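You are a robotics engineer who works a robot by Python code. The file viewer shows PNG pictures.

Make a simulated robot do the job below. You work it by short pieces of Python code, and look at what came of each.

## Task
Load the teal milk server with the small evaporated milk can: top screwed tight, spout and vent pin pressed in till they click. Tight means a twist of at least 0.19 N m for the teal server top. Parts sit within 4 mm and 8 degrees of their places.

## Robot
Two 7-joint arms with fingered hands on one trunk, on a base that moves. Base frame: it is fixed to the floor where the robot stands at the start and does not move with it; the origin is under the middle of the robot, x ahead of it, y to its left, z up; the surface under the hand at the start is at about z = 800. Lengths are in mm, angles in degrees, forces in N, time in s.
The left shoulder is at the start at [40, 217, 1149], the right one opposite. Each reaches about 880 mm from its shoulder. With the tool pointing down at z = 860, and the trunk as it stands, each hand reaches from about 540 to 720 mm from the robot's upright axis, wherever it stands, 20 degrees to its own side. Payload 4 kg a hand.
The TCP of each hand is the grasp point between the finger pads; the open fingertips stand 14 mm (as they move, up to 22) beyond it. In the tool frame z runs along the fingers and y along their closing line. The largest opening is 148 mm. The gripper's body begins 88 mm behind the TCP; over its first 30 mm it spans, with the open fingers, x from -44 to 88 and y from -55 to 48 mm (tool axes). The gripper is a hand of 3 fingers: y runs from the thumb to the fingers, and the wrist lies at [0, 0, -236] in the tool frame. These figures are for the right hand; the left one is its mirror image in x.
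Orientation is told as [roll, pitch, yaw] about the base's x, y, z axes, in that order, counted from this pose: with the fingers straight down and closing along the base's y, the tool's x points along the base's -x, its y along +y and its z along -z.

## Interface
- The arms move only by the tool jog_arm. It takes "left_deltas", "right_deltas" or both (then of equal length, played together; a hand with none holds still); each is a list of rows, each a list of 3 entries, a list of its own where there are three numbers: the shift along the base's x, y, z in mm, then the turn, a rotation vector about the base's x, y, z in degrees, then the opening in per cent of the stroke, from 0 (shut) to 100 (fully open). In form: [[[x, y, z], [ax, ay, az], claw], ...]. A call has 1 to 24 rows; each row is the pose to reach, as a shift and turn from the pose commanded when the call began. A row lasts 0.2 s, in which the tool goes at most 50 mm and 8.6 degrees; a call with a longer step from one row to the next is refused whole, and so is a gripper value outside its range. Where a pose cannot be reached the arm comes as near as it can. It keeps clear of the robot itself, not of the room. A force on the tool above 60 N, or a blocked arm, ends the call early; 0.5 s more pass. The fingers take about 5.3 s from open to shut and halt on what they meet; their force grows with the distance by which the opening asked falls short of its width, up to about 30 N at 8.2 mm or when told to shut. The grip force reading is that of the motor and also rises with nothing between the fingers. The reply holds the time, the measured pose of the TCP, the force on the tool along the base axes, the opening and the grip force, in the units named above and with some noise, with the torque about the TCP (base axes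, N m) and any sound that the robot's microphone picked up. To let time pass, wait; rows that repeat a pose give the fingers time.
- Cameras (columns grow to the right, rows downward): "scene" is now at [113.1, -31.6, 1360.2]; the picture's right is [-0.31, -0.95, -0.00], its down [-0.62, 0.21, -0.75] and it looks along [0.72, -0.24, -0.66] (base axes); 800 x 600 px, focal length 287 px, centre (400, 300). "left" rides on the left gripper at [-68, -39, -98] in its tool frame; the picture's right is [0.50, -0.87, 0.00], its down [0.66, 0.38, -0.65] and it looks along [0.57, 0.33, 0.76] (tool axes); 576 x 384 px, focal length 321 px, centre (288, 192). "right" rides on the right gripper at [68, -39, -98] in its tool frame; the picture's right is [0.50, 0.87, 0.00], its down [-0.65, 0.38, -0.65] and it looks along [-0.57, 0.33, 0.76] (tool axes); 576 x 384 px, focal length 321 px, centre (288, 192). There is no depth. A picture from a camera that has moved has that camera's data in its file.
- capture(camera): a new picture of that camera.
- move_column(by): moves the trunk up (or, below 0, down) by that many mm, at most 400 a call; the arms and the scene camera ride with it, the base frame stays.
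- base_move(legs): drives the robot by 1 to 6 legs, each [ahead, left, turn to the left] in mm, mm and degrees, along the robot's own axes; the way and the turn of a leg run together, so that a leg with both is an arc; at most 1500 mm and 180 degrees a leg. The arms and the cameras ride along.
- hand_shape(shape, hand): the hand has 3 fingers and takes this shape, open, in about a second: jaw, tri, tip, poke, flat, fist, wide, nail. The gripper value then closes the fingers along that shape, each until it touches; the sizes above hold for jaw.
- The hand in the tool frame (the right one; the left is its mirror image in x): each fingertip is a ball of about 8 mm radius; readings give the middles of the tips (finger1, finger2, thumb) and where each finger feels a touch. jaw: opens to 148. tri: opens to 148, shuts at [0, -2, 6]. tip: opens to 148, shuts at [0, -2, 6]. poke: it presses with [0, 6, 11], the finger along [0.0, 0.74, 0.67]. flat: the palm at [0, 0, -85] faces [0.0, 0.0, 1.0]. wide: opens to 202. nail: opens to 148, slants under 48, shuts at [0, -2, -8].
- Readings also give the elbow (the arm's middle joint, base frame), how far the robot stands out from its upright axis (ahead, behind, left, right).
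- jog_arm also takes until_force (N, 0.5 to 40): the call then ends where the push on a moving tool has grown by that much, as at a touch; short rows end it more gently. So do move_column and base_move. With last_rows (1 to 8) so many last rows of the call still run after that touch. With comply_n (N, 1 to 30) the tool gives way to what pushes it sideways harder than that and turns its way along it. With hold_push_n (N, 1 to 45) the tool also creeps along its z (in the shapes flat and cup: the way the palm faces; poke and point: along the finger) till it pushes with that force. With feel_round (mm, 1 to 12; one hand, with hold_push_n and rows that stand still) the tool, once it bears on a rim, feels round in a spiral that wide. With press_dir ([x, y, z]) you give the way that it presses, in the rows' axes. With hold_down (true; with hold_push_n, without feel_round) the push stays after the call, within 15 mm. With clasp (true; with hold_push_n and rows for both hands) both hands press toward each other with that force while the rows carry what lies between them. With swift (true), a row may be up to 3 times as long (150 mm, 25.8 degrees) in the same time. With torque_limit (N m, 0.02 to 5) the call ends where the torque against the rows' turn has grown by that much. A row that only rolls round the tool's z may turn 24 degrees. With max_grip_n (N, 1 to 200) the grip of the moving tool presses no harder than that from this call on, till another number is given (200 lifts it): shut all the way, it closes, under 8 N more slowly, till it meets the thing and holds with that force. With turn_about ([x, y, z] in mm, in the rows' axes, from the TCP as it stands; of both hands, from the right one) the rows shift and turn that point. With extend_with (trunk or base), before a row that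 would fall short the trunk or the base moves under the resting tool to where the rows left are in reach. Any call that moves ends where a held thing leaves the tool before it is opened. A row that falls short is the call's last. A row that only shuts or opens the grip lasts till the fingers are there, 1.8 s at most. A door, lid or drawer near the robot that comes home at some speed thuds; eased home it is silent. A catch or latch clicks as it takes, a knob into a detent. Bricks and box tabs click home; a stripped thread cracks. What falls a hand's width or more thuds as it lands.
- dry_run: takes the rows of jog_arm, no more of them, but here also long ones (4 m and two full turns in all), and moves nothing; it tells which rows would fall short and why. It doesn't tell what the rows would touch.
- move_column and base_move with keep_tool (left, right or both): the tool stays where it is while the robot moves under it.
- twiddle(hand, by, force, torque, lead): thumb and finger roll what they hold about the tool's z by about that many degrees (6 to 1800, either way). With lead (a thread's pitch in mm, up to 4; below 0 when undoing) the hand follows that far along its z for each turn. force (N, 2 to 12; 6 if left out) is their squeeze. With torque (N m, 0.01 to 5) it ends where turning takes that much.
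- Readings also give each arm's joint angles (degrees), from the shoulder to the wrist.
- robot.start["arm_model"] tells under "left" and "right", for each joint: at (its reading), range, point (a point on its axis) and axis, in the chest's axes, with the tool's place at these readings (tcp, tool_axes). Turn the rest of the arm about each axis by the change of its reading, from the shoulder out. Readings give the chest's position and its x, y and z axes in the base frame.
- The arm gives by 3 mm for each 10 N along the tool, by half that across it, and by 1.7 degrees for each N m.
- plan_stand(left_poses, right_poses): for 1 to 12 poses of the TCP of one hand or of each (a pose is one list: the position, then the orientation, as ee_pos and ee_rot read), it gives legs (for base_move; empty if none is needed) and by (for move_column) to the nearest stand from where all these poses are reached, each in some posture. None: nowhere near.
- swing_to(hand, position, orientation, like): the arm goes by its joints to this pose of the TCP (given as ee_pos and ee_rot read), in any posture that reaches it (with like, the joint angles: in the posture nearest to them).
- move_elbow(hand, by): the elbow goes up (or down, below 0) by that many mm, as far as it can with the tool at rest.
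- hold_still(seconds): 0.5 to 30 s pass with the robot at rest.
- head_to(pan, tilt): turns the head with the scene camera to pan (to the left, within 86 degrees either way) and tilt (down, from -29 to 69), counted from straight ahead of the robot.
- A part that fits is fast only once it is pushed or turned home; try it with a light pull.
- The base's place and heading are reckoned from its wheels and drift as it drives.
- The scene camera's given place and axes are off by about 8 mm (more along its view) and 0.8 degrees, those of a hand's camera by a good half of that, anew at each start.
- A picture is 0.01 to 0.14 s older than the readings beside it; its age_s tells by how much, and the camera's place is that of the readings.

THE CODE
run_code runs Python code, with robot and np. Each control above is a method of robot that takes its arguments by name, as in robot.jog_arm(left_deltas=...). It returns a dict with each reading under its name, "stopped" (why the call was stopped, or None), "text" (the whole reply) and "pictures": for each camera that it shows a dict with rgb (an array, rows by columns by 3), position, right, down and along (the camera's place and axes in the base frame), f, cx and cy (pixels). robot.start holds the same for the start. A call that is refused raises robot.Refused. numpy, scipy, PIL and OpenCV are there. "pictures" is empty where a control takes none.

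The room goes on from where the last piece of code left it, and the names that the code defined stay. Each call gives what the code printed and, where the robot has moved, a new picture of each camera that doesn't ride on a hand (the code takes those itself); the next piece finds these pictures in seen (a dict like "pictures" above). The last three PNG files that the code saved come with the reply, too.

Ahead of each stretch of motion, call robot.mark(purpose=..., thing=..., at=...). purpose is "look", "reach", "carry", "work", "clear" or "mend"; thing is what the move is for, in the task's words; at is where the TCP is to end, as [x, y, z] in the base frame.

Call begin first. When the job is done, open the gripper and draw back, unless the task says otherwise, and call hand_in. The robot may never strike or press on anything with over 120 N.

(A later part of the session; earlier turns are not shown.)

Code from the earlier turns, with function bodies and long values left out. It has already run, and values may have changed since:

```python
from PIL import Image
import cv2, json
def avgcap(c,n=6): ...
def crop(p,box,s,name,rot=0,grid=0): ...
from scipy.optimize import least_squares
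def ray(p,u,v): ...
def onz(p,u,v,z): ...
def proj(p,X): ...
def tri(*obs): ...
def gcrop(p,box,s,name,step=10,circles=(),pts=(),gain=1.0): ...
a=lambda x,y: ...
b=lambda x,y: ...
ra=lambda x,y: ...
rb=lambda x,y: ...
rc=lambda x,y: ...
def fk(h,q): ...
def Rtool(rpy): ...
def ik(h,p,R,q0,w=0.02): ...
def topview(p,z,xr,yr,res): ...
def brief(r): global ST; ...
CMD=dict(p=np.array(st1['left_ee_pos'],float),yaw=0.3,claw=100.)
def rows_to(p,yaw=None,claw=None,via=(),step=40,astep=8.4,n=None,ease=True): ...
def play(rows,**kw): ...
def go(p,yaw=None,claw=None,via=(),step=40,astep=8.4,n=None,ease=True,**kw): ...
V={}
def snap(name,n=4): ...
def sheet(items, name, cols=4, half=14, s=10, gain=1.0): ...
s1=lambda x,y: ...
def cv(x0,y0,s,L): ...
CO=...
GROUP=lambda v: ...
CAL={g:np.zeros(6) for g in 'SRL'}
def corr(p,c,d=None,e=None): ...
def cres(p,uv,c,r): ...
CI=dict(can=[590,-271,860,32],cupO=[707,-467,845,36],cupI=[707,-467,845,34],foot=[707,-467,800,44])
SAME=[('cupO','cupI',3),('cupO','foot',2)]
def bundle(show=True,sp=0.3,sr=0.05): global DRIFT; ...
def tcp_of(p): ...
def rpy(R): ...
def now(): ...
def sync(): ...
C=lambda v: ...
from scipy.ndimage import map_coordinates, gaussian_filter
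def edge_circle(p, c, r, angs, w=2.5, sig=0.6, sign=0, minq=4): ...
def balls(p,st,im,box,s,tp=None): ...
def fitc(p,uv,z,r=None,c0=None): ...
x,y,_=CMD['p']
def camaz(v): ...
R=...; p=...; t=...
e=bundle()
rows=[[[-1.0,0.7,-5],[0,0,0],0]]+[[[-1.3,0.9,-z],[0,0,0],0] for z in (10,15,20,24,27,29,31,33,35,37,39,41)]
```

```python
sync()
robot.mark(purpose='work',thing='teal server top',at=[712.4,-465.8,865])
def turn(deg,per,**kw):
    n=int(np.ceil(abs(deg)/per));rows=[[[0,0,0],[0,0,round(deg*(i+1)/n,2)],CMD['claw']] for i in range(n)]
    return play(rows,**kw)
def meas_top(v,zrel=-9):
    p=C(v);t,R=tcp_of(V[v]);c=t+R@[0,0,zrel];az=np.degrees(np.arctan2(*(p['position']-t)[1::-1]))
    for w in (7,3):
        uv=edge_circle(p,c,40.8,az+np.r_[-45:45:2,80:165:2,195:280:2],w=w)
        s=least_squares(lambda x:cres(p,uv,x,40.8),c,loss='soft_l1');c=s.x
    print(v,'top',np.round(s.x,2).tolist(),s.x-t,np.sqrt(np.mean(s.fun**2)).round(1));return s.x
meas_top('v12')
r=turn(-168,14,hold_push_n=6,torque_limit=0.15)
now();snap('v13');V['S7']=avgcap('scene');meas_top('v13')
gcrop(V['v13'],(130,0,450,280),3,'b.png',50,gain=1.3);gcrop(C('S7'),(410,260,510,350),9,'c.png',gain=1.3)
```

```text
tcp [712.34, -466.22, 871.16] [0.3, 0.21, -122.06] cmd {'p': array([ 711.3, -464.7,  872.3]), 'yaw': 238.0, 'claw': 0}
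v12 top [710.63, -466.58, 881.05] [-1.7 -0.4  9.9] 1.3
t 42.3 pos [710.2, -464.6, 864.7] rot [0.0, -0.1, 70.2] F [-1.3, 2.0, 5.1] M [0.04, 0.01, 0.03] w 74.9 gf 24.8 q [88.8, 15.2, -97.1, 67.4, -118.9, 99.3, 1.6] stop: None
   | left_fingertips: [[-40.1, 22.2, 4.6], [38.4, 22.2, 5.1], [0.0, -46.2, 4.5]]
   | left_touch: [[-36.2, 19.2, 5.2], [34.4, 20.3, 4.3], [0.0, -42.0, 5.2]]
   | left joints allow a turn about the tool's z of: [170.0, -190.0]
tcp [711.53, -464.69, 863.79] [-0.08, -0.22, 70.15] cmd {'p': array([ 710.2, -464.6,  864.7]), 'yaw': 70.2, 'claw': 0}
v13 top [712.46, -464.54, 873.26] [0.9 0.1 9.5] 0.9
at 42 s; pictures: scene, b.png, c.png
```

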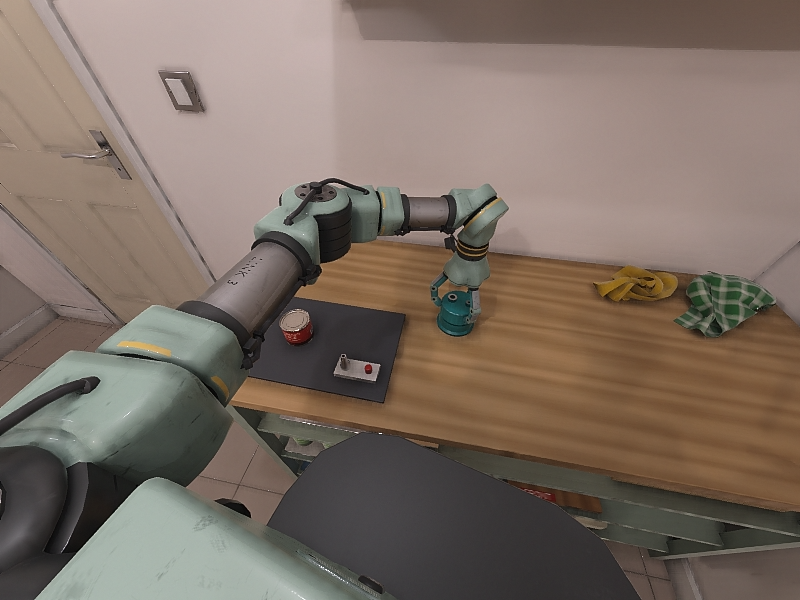

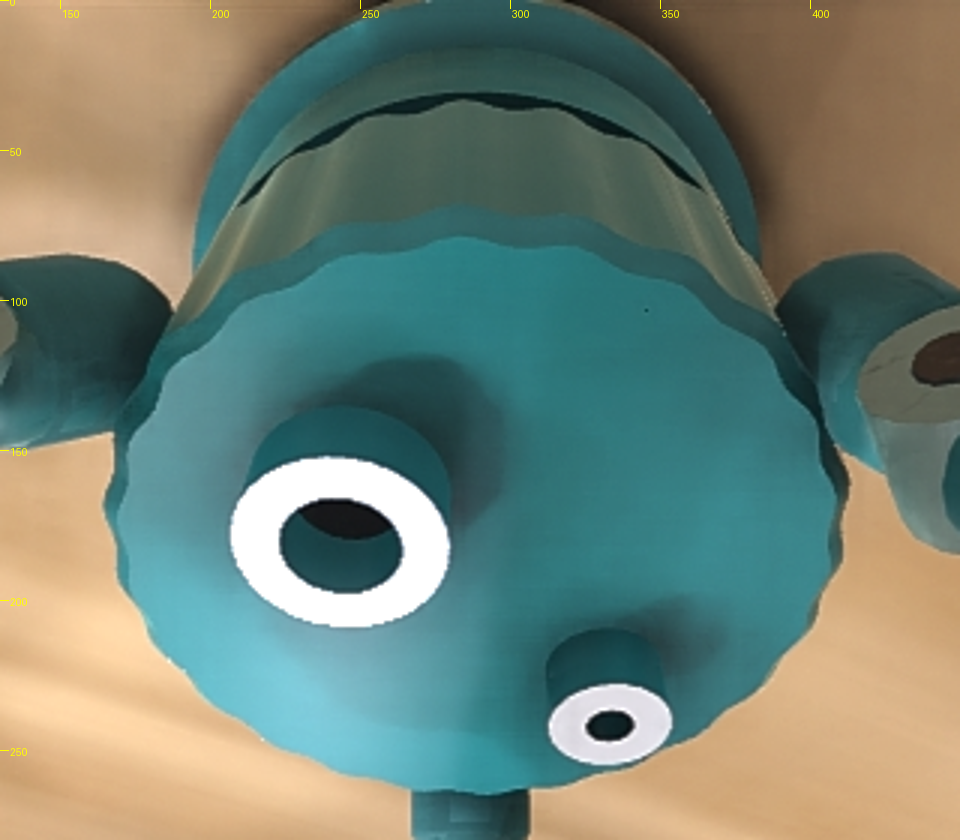

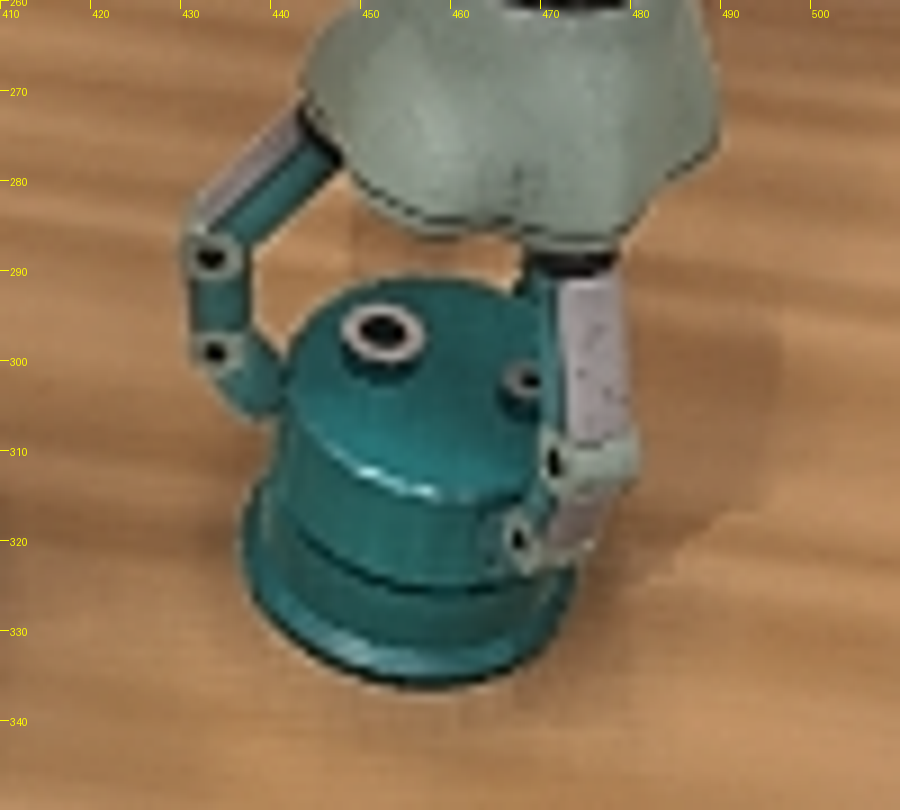

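```python
CO['v3','sh']=cv(282,213,10,[(560,366),(450,374),(340,405),(250,452),(680,382),(780,425),(860,495)])
CO['v2','sh']=cv(400,0,8,[(283,0),(245,110),(231,220),(250,325),(300,405)])
CO['v13','sh']=cv(130,0,3,[(470,92),(380,106),(300,147),(245,200),(570,106),(650,145),(697,185)])
CO['v7','sh']=cv(0,0,2,[(575,70),(500,87),(440,136),(650,86),(710,133)])
CI['sh']=[712.4,-465.4,835,40];SAME.append(('cupO','sh',2))
e=bundle(False);print(CI['sh'],CI['cupO'],CAL['L'],e['v13'])
sync()
r=turn(-160,8,hold_push_n=6,torque_limit=0.2)
now();snap('v14');V['S8']=avgcap('scene');meas_top('v14')
gcrop(V['v14'],(130,0,450,280),3,'b.png',50,gain=1.3);gcrop(C('S8'),(410,260,510,350),9,'c.png',gain=1.3)
```

```text
[ 713.3 -465.1  834.9   40.1] [ 713.4 -465.1  848.6   36.9] [ 1.1  1.2  7.6  0.  -0.1  0.1] [ 0.2  0.2  0.1 -0.   0.   0. ]
tcp [711.53, -464.69, 863.79] [-0.08, -0.22, 70.15] cmd {'p': array([ 710.2, -464.6,  864.7]), 'yaw': 70.2, 'claw': 0}
t 46.9 pos [712.9, -465.7, 863.8] rot [0.2, 0.0, -90.3] F [1.0, -1.7, 4.1] M [0.01, 0.1, 0.03] w 75.2 gf 25.1 q [95.3, 13.6, -110.8, 67.3, -103.2, 87.7, -155.2] stop: None
   | left_fingertips: [[-40.1, 22.2, 4.6], [38.4, 22.2, 5.1], [-0.2, -47.3, 4.7]]
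   | left_touch: [[-35.9, 18.2, 5.7], [34.0, 20.3, 4.2], [0.0, -42.0, 4.7]]
   | left joints allow a turn about the tool's z of: [10.0, -350.0]
tcp [712.34, -467.02, 863.76] [0.1, -0.09, -90.31] cmd {'p': array([ 712.9, -465.7,  863.8]), 'yaw': -90.3, 'claw': 0}
v14 top [710.67, -467.17, 873.16] [-1.7 -0.2  9.4] 1.0
at 47 s; pictures: scene, b.png, c.png
```

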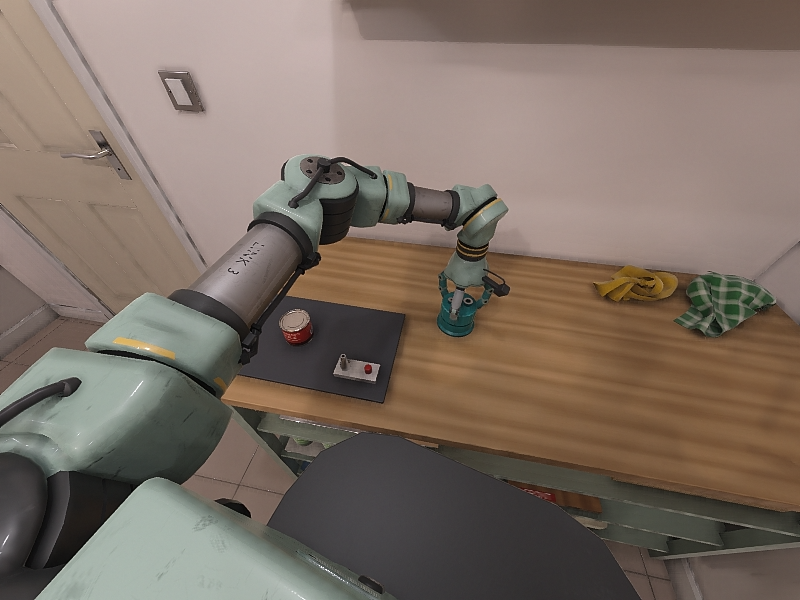

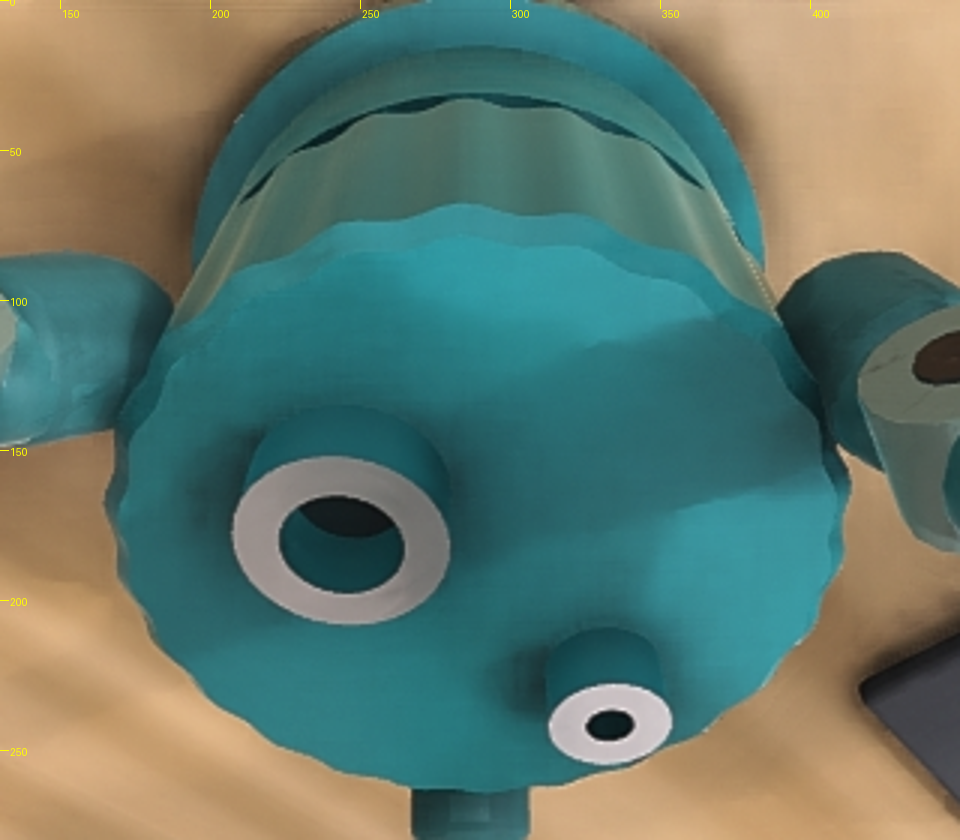

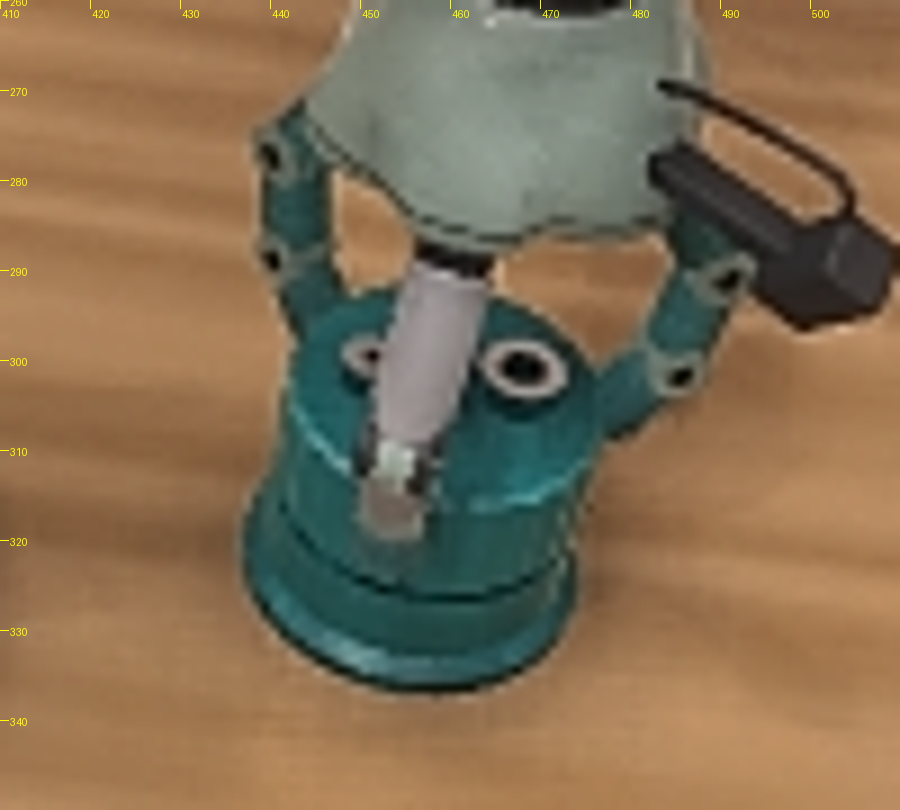

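```python
snap('v14b',16)
def hp(v,box,s=4):
    g=V[v]['rgb'][box[1]:box[3],box[0]:box[2],1].astype(float)
    h=(gaussian_filter(g,0.7)-gaussian_filter(g,3))/gaussian_filter(g,3)
    return cv2.resize(np.clip(128+h*2500,0,255).astype(np.uint8),None,fx=s,fy=s,interpolation=cv2.INTER_CUBIC)
box=(180,0,400,90)
Image.fromarray(np.vstack([hp(v,box,5) for v in ['v12','v13','v14b']])).save('a.png')
# base position against the wood in scene pictures
ims=[]
for v in ['S1','S3','S6','S7','S8']:
    p=C(v)
    im=topview(p,805,(400,850),(-700,-150),0.5);ims.append(im)
g0=cv2.cvtColor(ims[0],cv2.COLOR_RGB2GRAY).astype(np.float32)
def ecc(A,B,sl):
    W=np.eye(2,3,dtype=np.float32)
    _,W=cv2.findTransformECC(A[sl],B[sl],W,cv2.MOTION_TRANSLATION,(3,200,1e-6),None,5);return W[:,2]*0.5
for v,im in zip(['S1','S3','S6','S7','S8'],ims):
    A=ims[0][...,0].astype(np.float32);B=im[...,0].astype(np.float32)
    m=ecc(A,B,np.s_[600:860,200:560]);f=ecc(A,B,np.s_[290:400,510:750])
    print(v,np.round(m,2).tolist(),np.round(f-m,2).tolist())
```

```text
S1 [-0.0, -0.0] [0.0, 0.0]
S3 [-0.11999999731779099, -0.07999999821186066] [0.18000000715255737, -0.07000000029802322]
S6 [-0.17000000178813934, 0.029999999329447746] [0.009999999776482582, -0.07000000029802322]
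S7 [-0.15000000596046448, -0.09000000357627869] [0.20000000298023224, 0.07000000029802322]
S8 [-0.25999999046325684, -0.029999999329447746] [1.350000023841858, 1.440000057220459]
at 47 s; pictures: a.png
```

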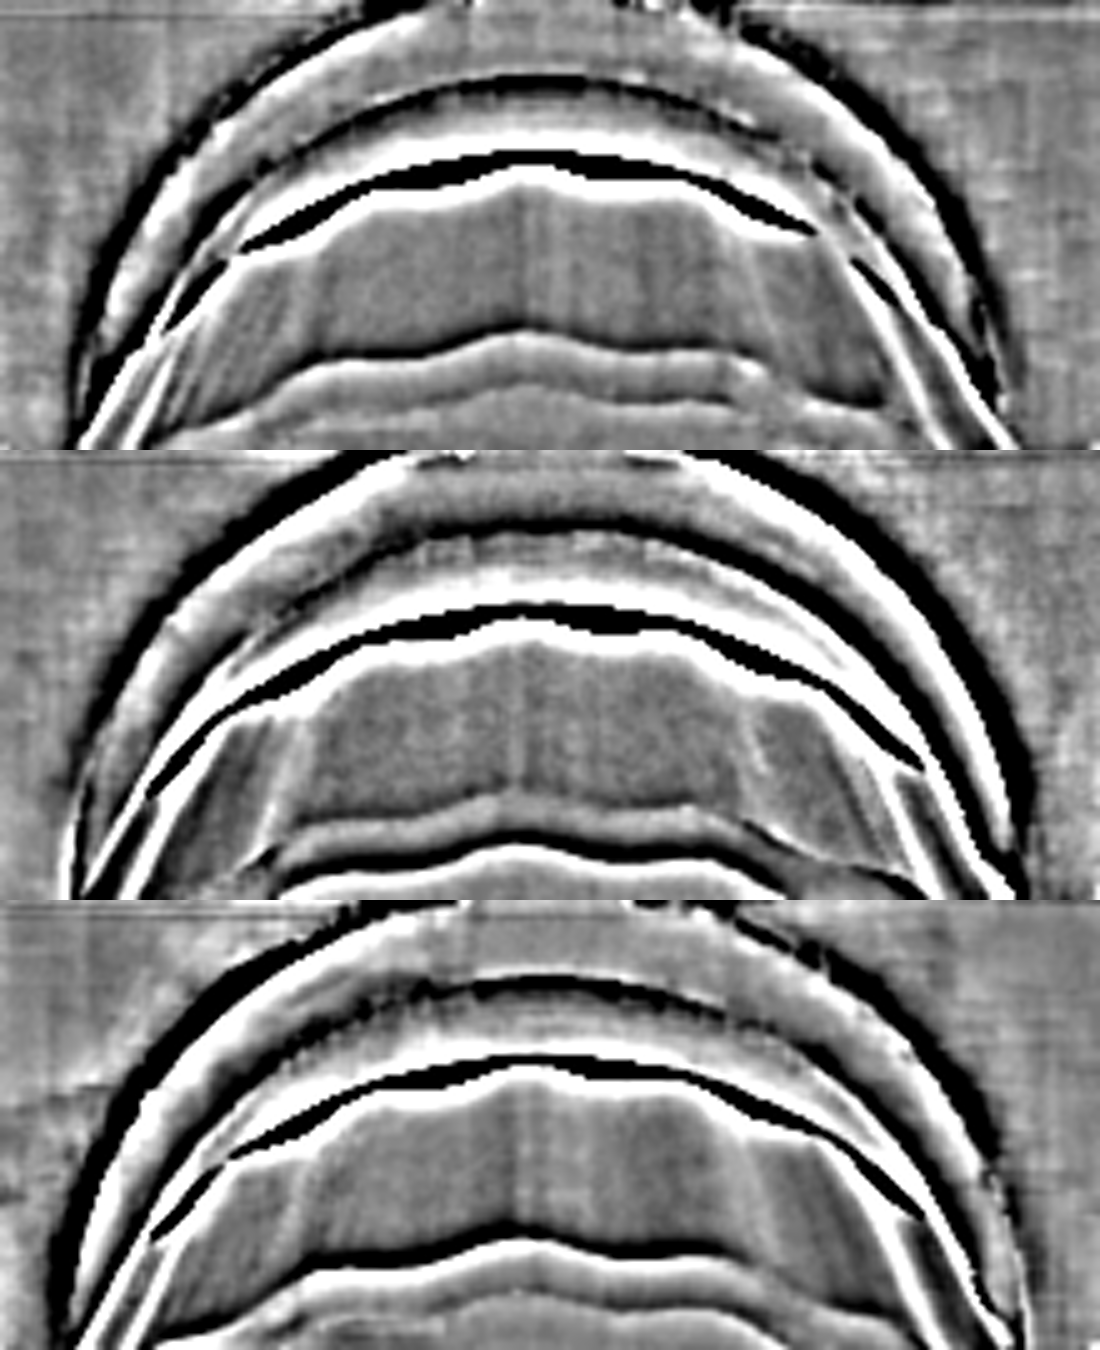

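```python
sync()
print(robot.dry_run(left_deltas=[[[0,0,0],[0,0,-a_],0] for a_ in (5,10,14,18,22,26)])['text'][:600])
rows=[[[0,0,0],[0,0,0],0]]*2+[[[0,0,0],[0,0,-a_],0] for a_ in (2,4,6,8,10,12)]
r=play(rows,hold_push_n=20,torque_limit=0.28,max_grip_n=30)
now();snap('v15');V['S9']=avgcap('scene');meas_top('v15')
gcrop(V['v15'],(130,0,450,280),3,'b.png',50,gain=1.3);gcrop(C('S9'),(410,260,510,350),9,'c.png',gain=1.3)
```

```text
tcp [712.34, -467.02, 863.76] [0.1, -0.09, -90.31] cmd {'p': array([ 712.9, -465.7,  863.8]), 'yaw': -90.3, 'claw': 0}
left hand would fall short: row 5, 6 (row 5: joint 7 at its end (1 is at the shoulder); short by 1.0 mm and 4.0 degrees; another posture of the arm reaches the last pose; with extend_with the robot looks for a place from which the rows are in reach)
left fingertips at the last pose, as now bent (base frame): [[713.0, -509.0, 855.0], [747.0, -439.0, 855.0], [668.0, -443.0, 855.0]]
t 49.0 pos [712.6, -466.2, 861.6] rot [0.4, 0.3, -102.0] F [-0.1, 0.4, 18.3] M [-0.04, 0.17, 0.02] w 74.6 gf 30.1 q [95.4, 13.1, -111.7, 66.5, -102.5, 87.3, -167.2] stop: None
   | left_fingertips: [[-39.0, 23.4, 5.2], [38.4, 22.2, 5.1], [0.2, -45.9, 5.3]]
   | left_touch: [[-34.9, 20.4, 5.1], [34.4, 19.4, 4.8], [-0.5, -42.4, 6.0]]
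   | left joints allow a turn about the tool's z of: [0.0, -360.0]
tcp [712.08, -467.63, 862.29] [0.14, 0.25, -102.06] cmd {'p': array([ 712.6, -466.2,  861.6]), 'yaw': -101.99999999999999, 'claw': 0}
v15 top [710.84, -467.27, 872.52] [-1.2  0.4 10.2] 1.2
at 49 s; pictures: scene, b.png, c.png
```

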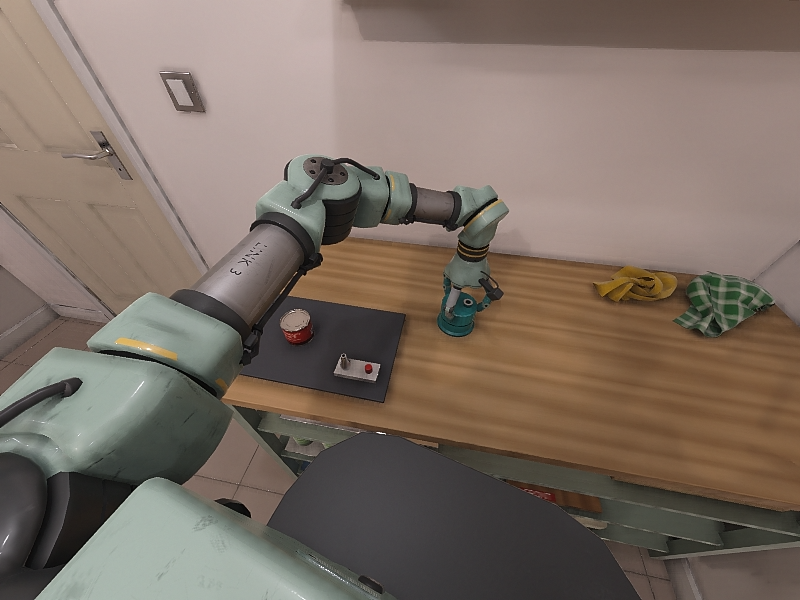

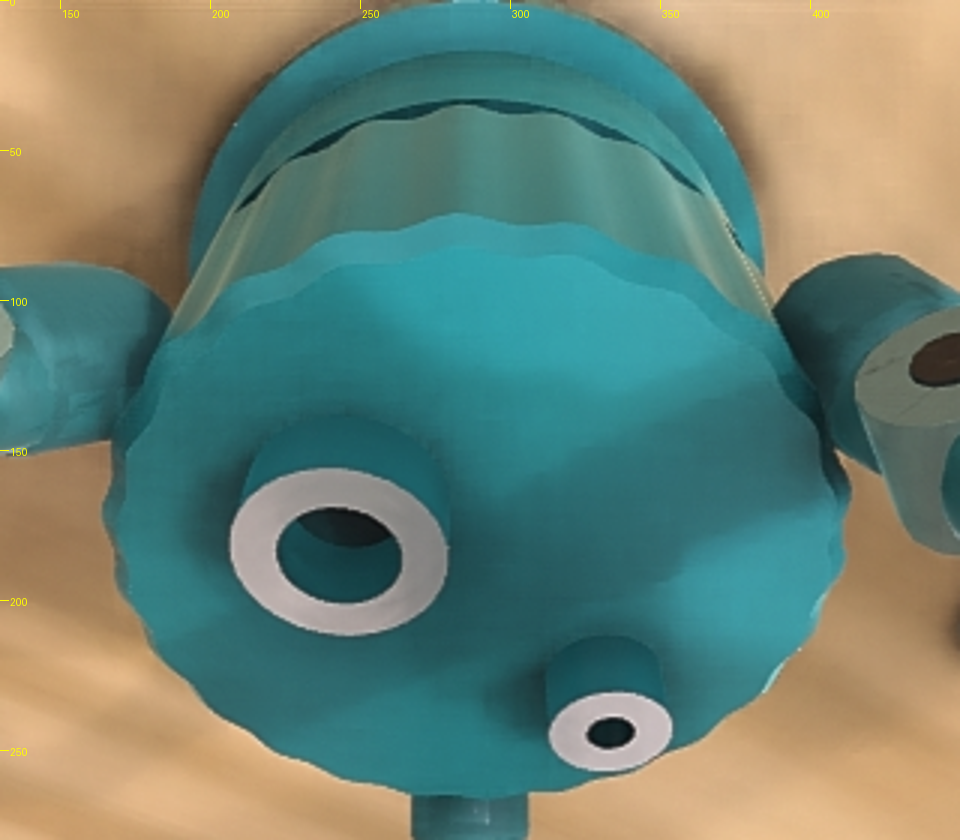

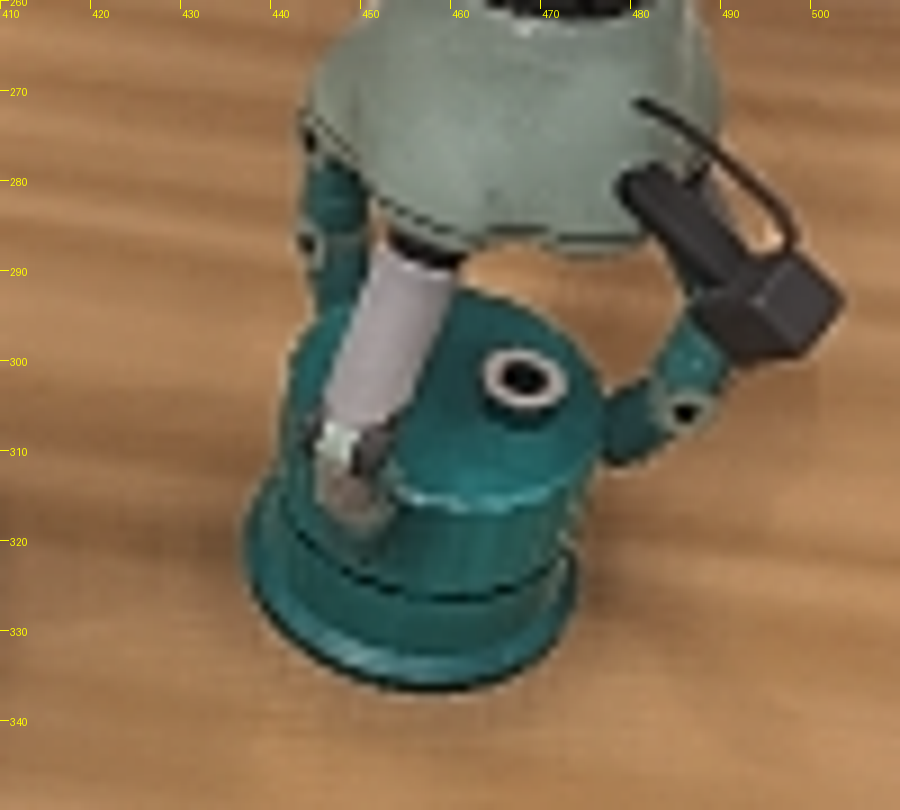

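```python
sync()
robot.mark(purpose='work',thing='teal server top',at=[712,-466.8,862])
sh=[0,0.6,5]
rows=[[sh,[0,0,0],60],[sh,[0,0,0],65]]+[[sh,[0,0,a_],65] for a_ in [10]+list(range(32,320,22))+[328]]
r=play(rows)
now();snap('v16');meas_top('v16')
gcrop(V['v16'],(100,0,480,300),3,'b.png',50,gain=1.3)
```

```text
tcp [712.08, -467.63, 862.29] [0.14, 0.25, -102.06] cmd {'p': array([ 712.6, -466.2,  861.6]), 'yaw': -101.99999999999999, 'claw': 0}
t 54.5 pos [709.8, -463.6, 857.0] rot [-0.2, 0.1, -134.1] F [0.0, 0.2, -0.4] M [0.01, -0.01, -0.02] w 94.9 gf 0.0 q [79.8, 15.2, -80.9, 67.4, -138.5, 112.4, 150.2] stop: None
   | left_fingertips: [[-49.1, 28.6, 5.6], [47.2, 27.4, 6.2], [0.5, -55.5, 4.9]]
   | left joints allow a turn about the tool's z of: [330.0, -30.0]
tcp [709.85, -464.82, 856.55] [-0.31, 0.05, -133.97] cmd {'p': array([ 712.1, -467. ,  867.3]), 'yaw': 226.0, 'claw': 65}
v16 top [708.83, -464.67, 866.76] [-1.   0.2 10.2] 1.7
at 55 s; pictures: scene, b.png
```

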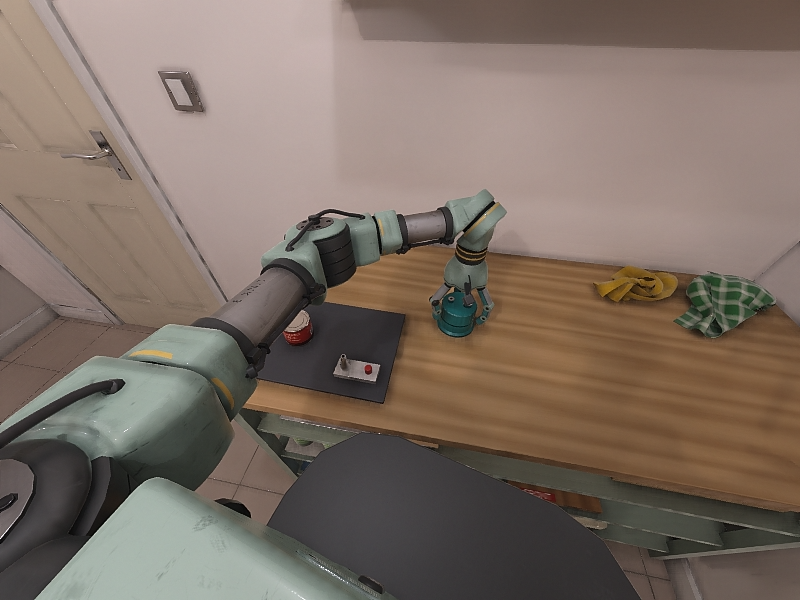

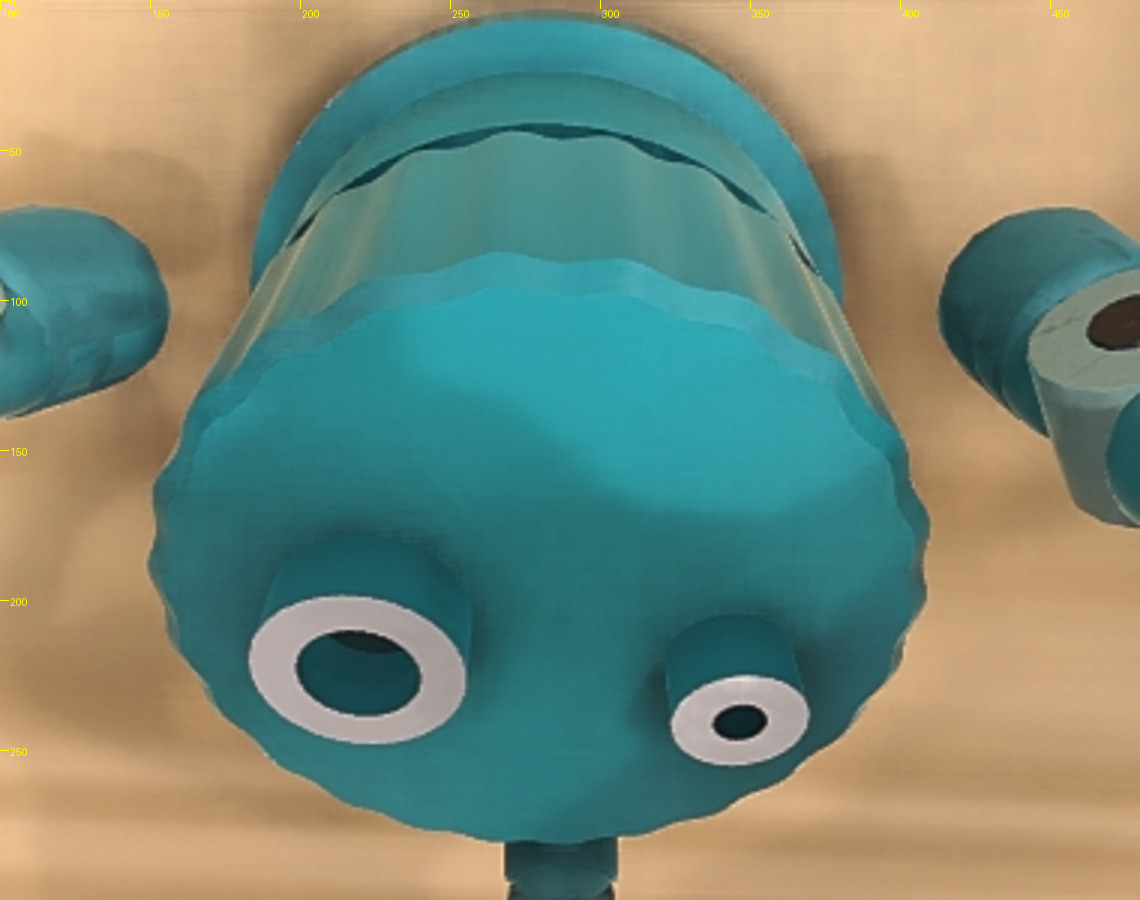

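```python
def meas_top2(v,c,ws=(8,4,3)):
    p=C(v);t,R=tcp_of(V[v]);c=np.array(c,float);az=np.degrees(np.arctan2(*(p['position']-t)[1::-1]))
    for w in ws:
        uv=edge_circle(p,c,40.8,az+np.r_[-45:45:2,80:165:2,195:280:2],w=w)
        s=least_squares(lambda x:cres(p,uv,x,40.8),c,loss='soft_l1');c=s.x
    print(v,'top',np.round(s.x,2).tolist(),s.x-t,np.sqrt(np.mean(s.fun**2)).round(1));return s.x
c16=meas_top2('v16',[711,-467,872.5])
```

```text
v16 top [710.53, -466.29, 873.49] [ 0.7 -1.5 16.9] 1.1
at 55 s; pictures: none, as the robot has not moved
```

```python
sync()
sh=[0.7,-1.5,2]
r=play([[sh,[0,0,0],58],[sh,[0,0,0],0]],max_grip_n=30)
now()
r=turn(-168,7,hold_push_n=12,torque_limit=0.13)
now();snap('v17');V['S10']=avgcap('scene');c17=meas_top2('v17',c16)
gcrop(V['v17'],(100,0,480,300),3,'b.png',50,gain=1.3);gcrop(C('S10'),(410,260,510,350),9,'c.png',gain=1.3)
```

```text
tcp [709.85, -464.82, 856.55] [-0.31, 0.05, -133.97] cmd {'p': array([ 712.1, -467. ,  867.3]), 'yaw': 226.0, 'claw': 65}
t 55.9 pos [710.6, -462.6, 858.4] rot [-0.2, 0.1, -134.0] F [-0.5, 0.7, -0.1] M [0.02, -0.01, 0.05] w 73.6 gf 30.0 q [80.0, 15.1, -81.0, 67.3, -138.4, 112.6, 150.1] stop: None
   | left_fingertips: [[-40.5, 23.1, 7.2], [39.3, 22.0, 6.3], [-0.5, -45.0, 4.1]]
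   | left_touch: [[-36.7, 20.9, 6.4], [34.5, 21.4, 5.7], [0.2, -38.7, 5.2]]
   | left joints allow a turn about the tool's z of: [330.0, -30.0]
tcp [711.21, -465.14, 858.87] [-0.28, 0.05, -134.03] cmd {'p': array([ 710.5, -466.3,  858.6]), 'yaw': 226.0, 'claw': 0}
t 61.3 pos [710.5, -467.5, 856.3] rot [-0.1, 0.2, 58.3] F [-0.6, -4.5, 11.5] M [-0.08, 0.03, 0.03] w 73.7 gf 30.4 q [90.0, 14.7, -101.9, 66.7, -113.5, 94.1, -8.7] stop: None
   | left_fingertips: [[-39.9, 24.1, 4.8], [39.5, 23.0, 5.0], [0.5, -42.8, 4.6]]
   | left_touch: [[-36.4, 22.2, 5.5], [34.5, 21.4, 4.5], [0.0, -39.8, 5.5]]
   | left joints allow a turn about the tool's z of: [160.0, -200.0]
tcp [711.18, -467.56, 854.98] [-0.18, 0.17, 58.36] cmd {'p': array([ 710.5, -467.5,  856.3]), 'yaw': 58.3, 'claw': 0}
v17 top [706.96, -467.86, 869.04] [-4.2 -0.3 14.1] 1.1
at 61 s; pictures: scene, b.png, c.png
```

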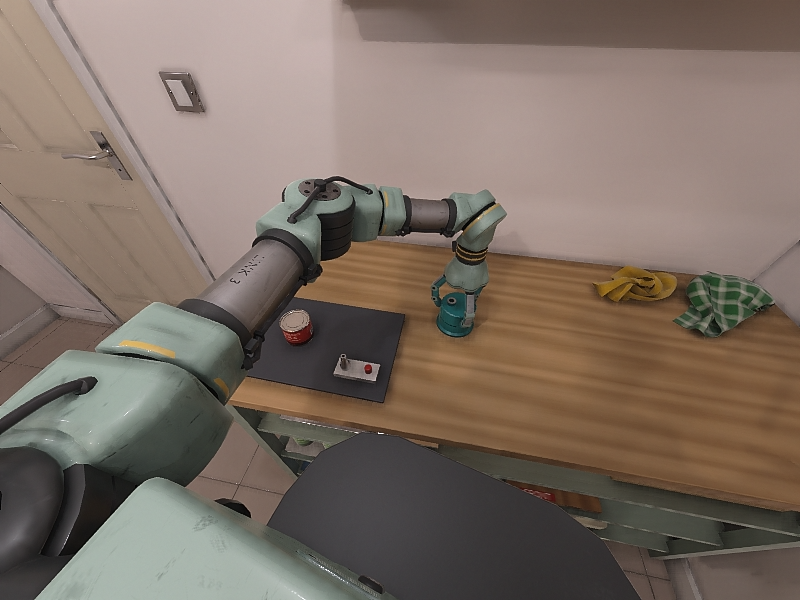

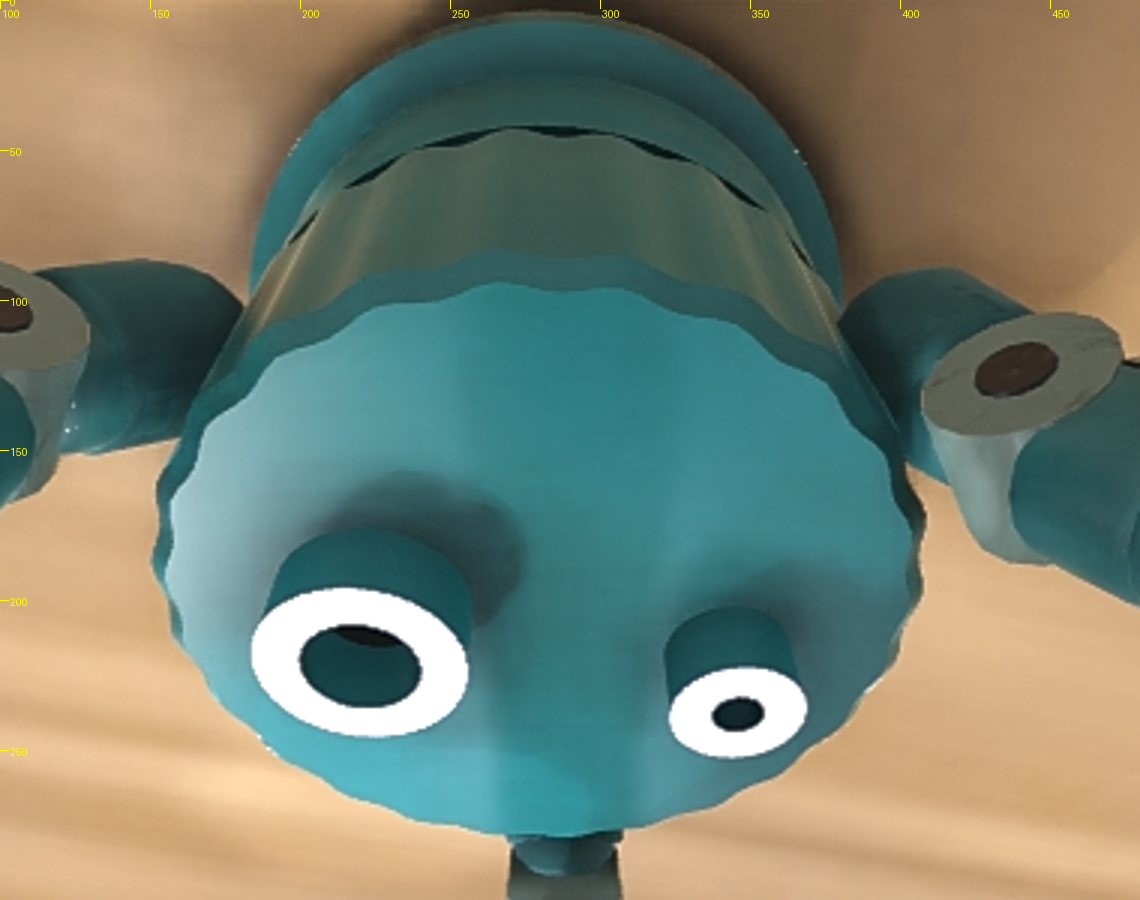

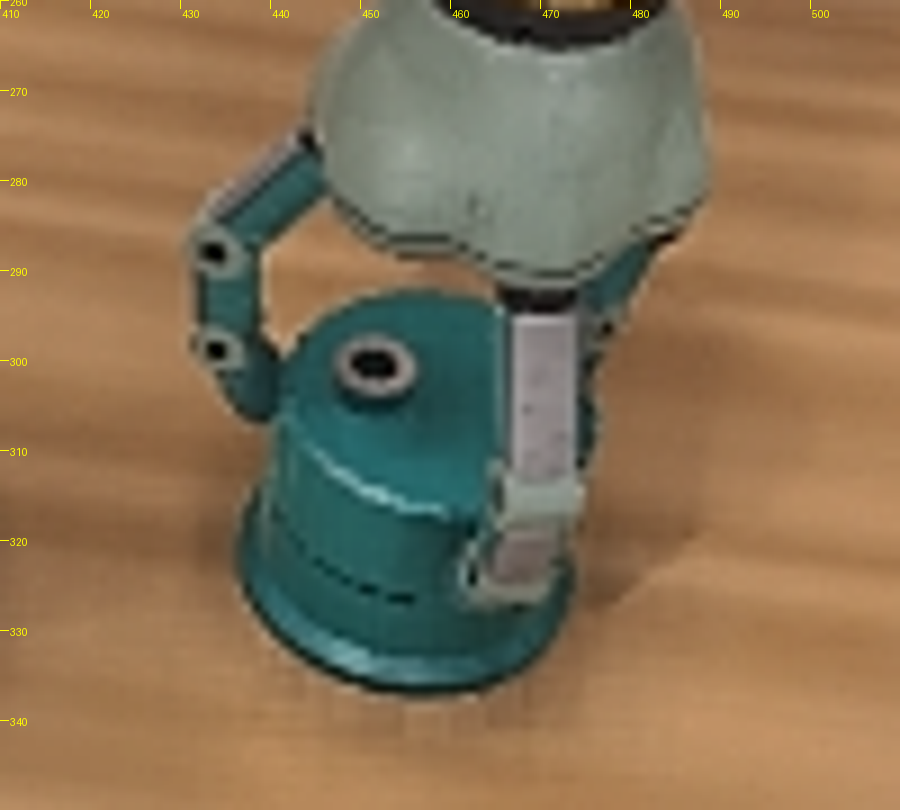

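```python
sync()
r=turn(-144,6,hold_push_n=14,torque_limit=0.13,turn_about=[-2,0,0])
now();snap('v18');V['S11']=avgcap('scene');c18=meas_top2('v18',c16-[0,0,2])
gcrop(V['v18'],(100,0,480,300),3,'b.png',50,gain=1.3);gcrop(C('S11'),(410,260,510,350),9,'c.png',gain=1.3)
```

```text
tcp [711.18, -467.56, 854.98] [-0.18, 0.17, 58.36] cmd {'p': array([ 710.5, -467.5,  856.3]), 'yaw': 58.3, 'claw': 0}
t 66.7 pos [707.8, -464.5, 853.1] rot [0.0, 0.2, -85.8] F [-1.8, 3.9, 13.6] M [0.06, -0.08, 0.04] w 74.0 gf 29.9 q [95.0, 13.2, -112.8, 67.5, -101.9, 85.9, -149.8] stop: None
   | left_fingertips: [[-40.6, 25.0, 5.2], [40.1, 23.0, 5.4], [-0.3, -42.7, 5.1]]
   | left_touch: [[-35.8, 23.2, 5.1], [35.9, 22.4, 4.9], [-0.5, -37.7, 5.3]]
   | left joints allow a turn about the tool's z of: [20.0, -340.0]
tcp [707.23, -465.27, 853.42] [0.01, 0.27, -85.87] cmd {'p': array([ 707.8, -464.5,  853.1]), 'yaw': -85.8, 'claw': 0}
v18 top [709.9, -465.46, 869.64] [ 2.7 -0.2 16.2] 1.0
at 67 s; pictures: scene, b.png, c.png
```

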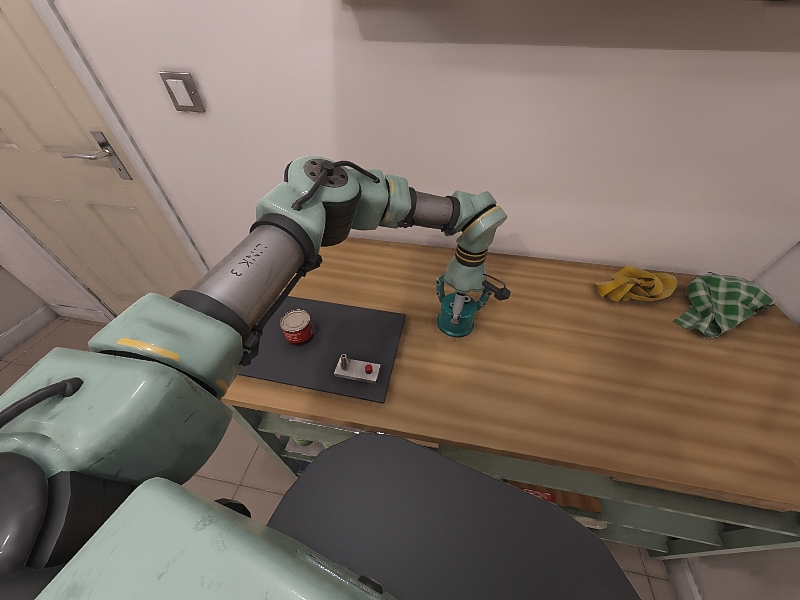

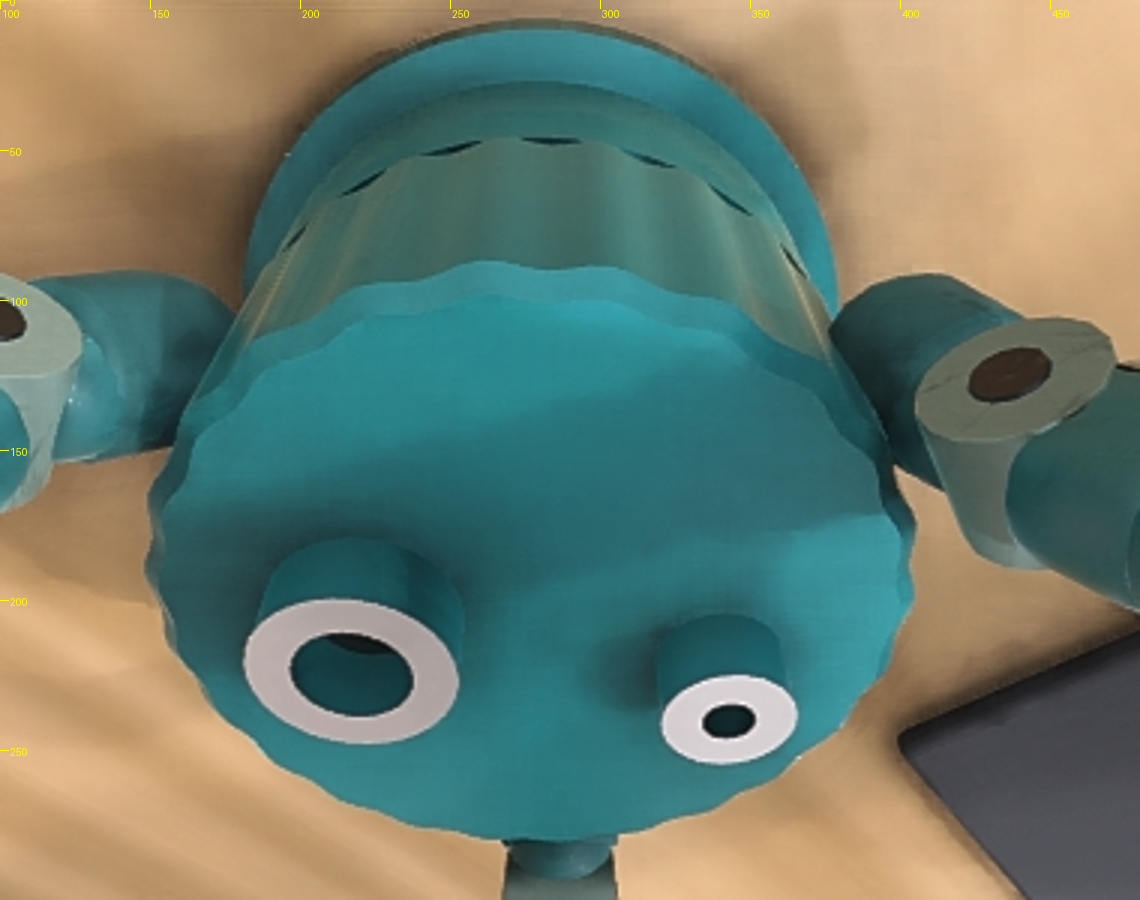

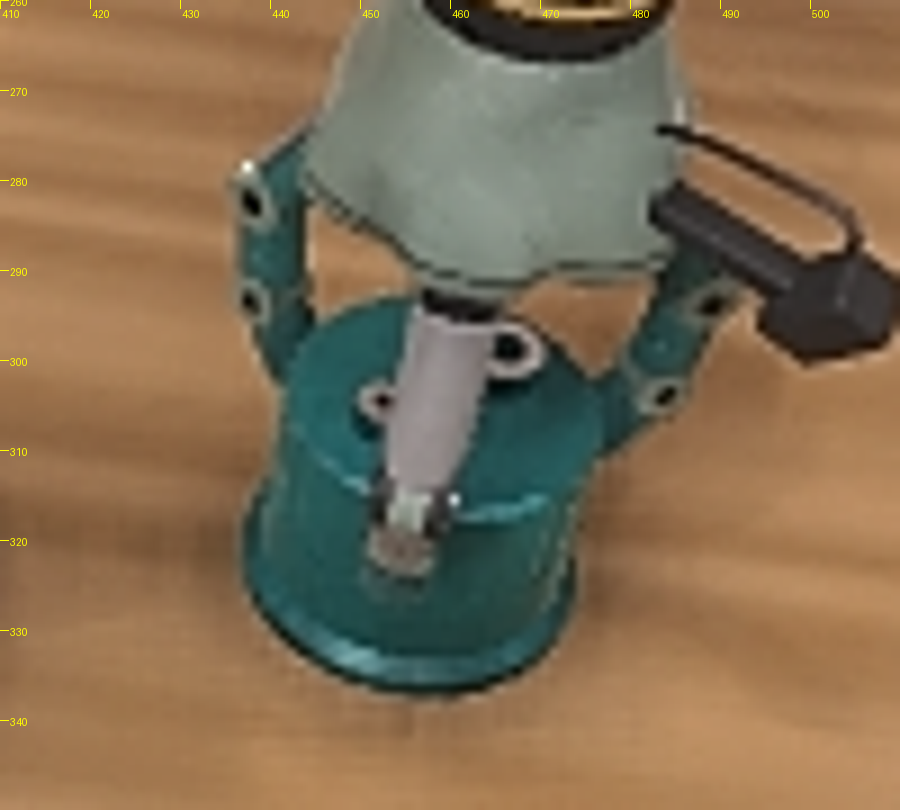

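```python
sync()
robot.mark(purpose='work',thing='teal server top',at=[709.5,-466,855])
sh=[2.5,-0.5,10]
rows=[[[0,0,6],[0,0,0],60],[[0,0,6],[0,0,0],64]]+[[sh,[0,0,a_],64] for a_ in [6,26,48,70,92,114,136,158,170]]
r=play(rows)
now();snap('v19');c19=meas_top2('v19',c18)
gcrop(V['v19'],(100,0,480,300),3,'b.png',50,gain=1.3)
```

```text
tcp [707.23, -465.27, 853.42] [0.01, 0.27, -85.87] cmd {'p': array([ 707.8, -464.5,  853.1]), 'yaw': -85.8, 'claw': 0}
t 70.1 pos [710.8, -467.2, 858.1] rot [0.2, 0.0, 84.0] F [-0.2, -0.2, -0.3] M [0.0, 0.01, 0.04] w 94.6 gf 0.0 q [90.6, 14.7, -101.9, 67.2, -113.5, 95.0, 17.2] stop: None
   | left_fingertips: [[-47.8, 27.8, 4.2], [48.2, 27.8, 5.5], [0.5, -55.4, 5.6]]
   | left joints allow a turn about the tool's z of: [190.0, -170.0]
tcp [710.6, -466.03, 858.86] [0.19, -0.15, 84.13] cmd {'p': array([ 709.7, -465.8,  863.4]), 'yaw': 84.2, 'claw': 64}
v19 top [711.07, -465.6, 871.05] [ 0.5  0.4 12.2] 1.0
at 70 s; pictures: scene, b.png
```

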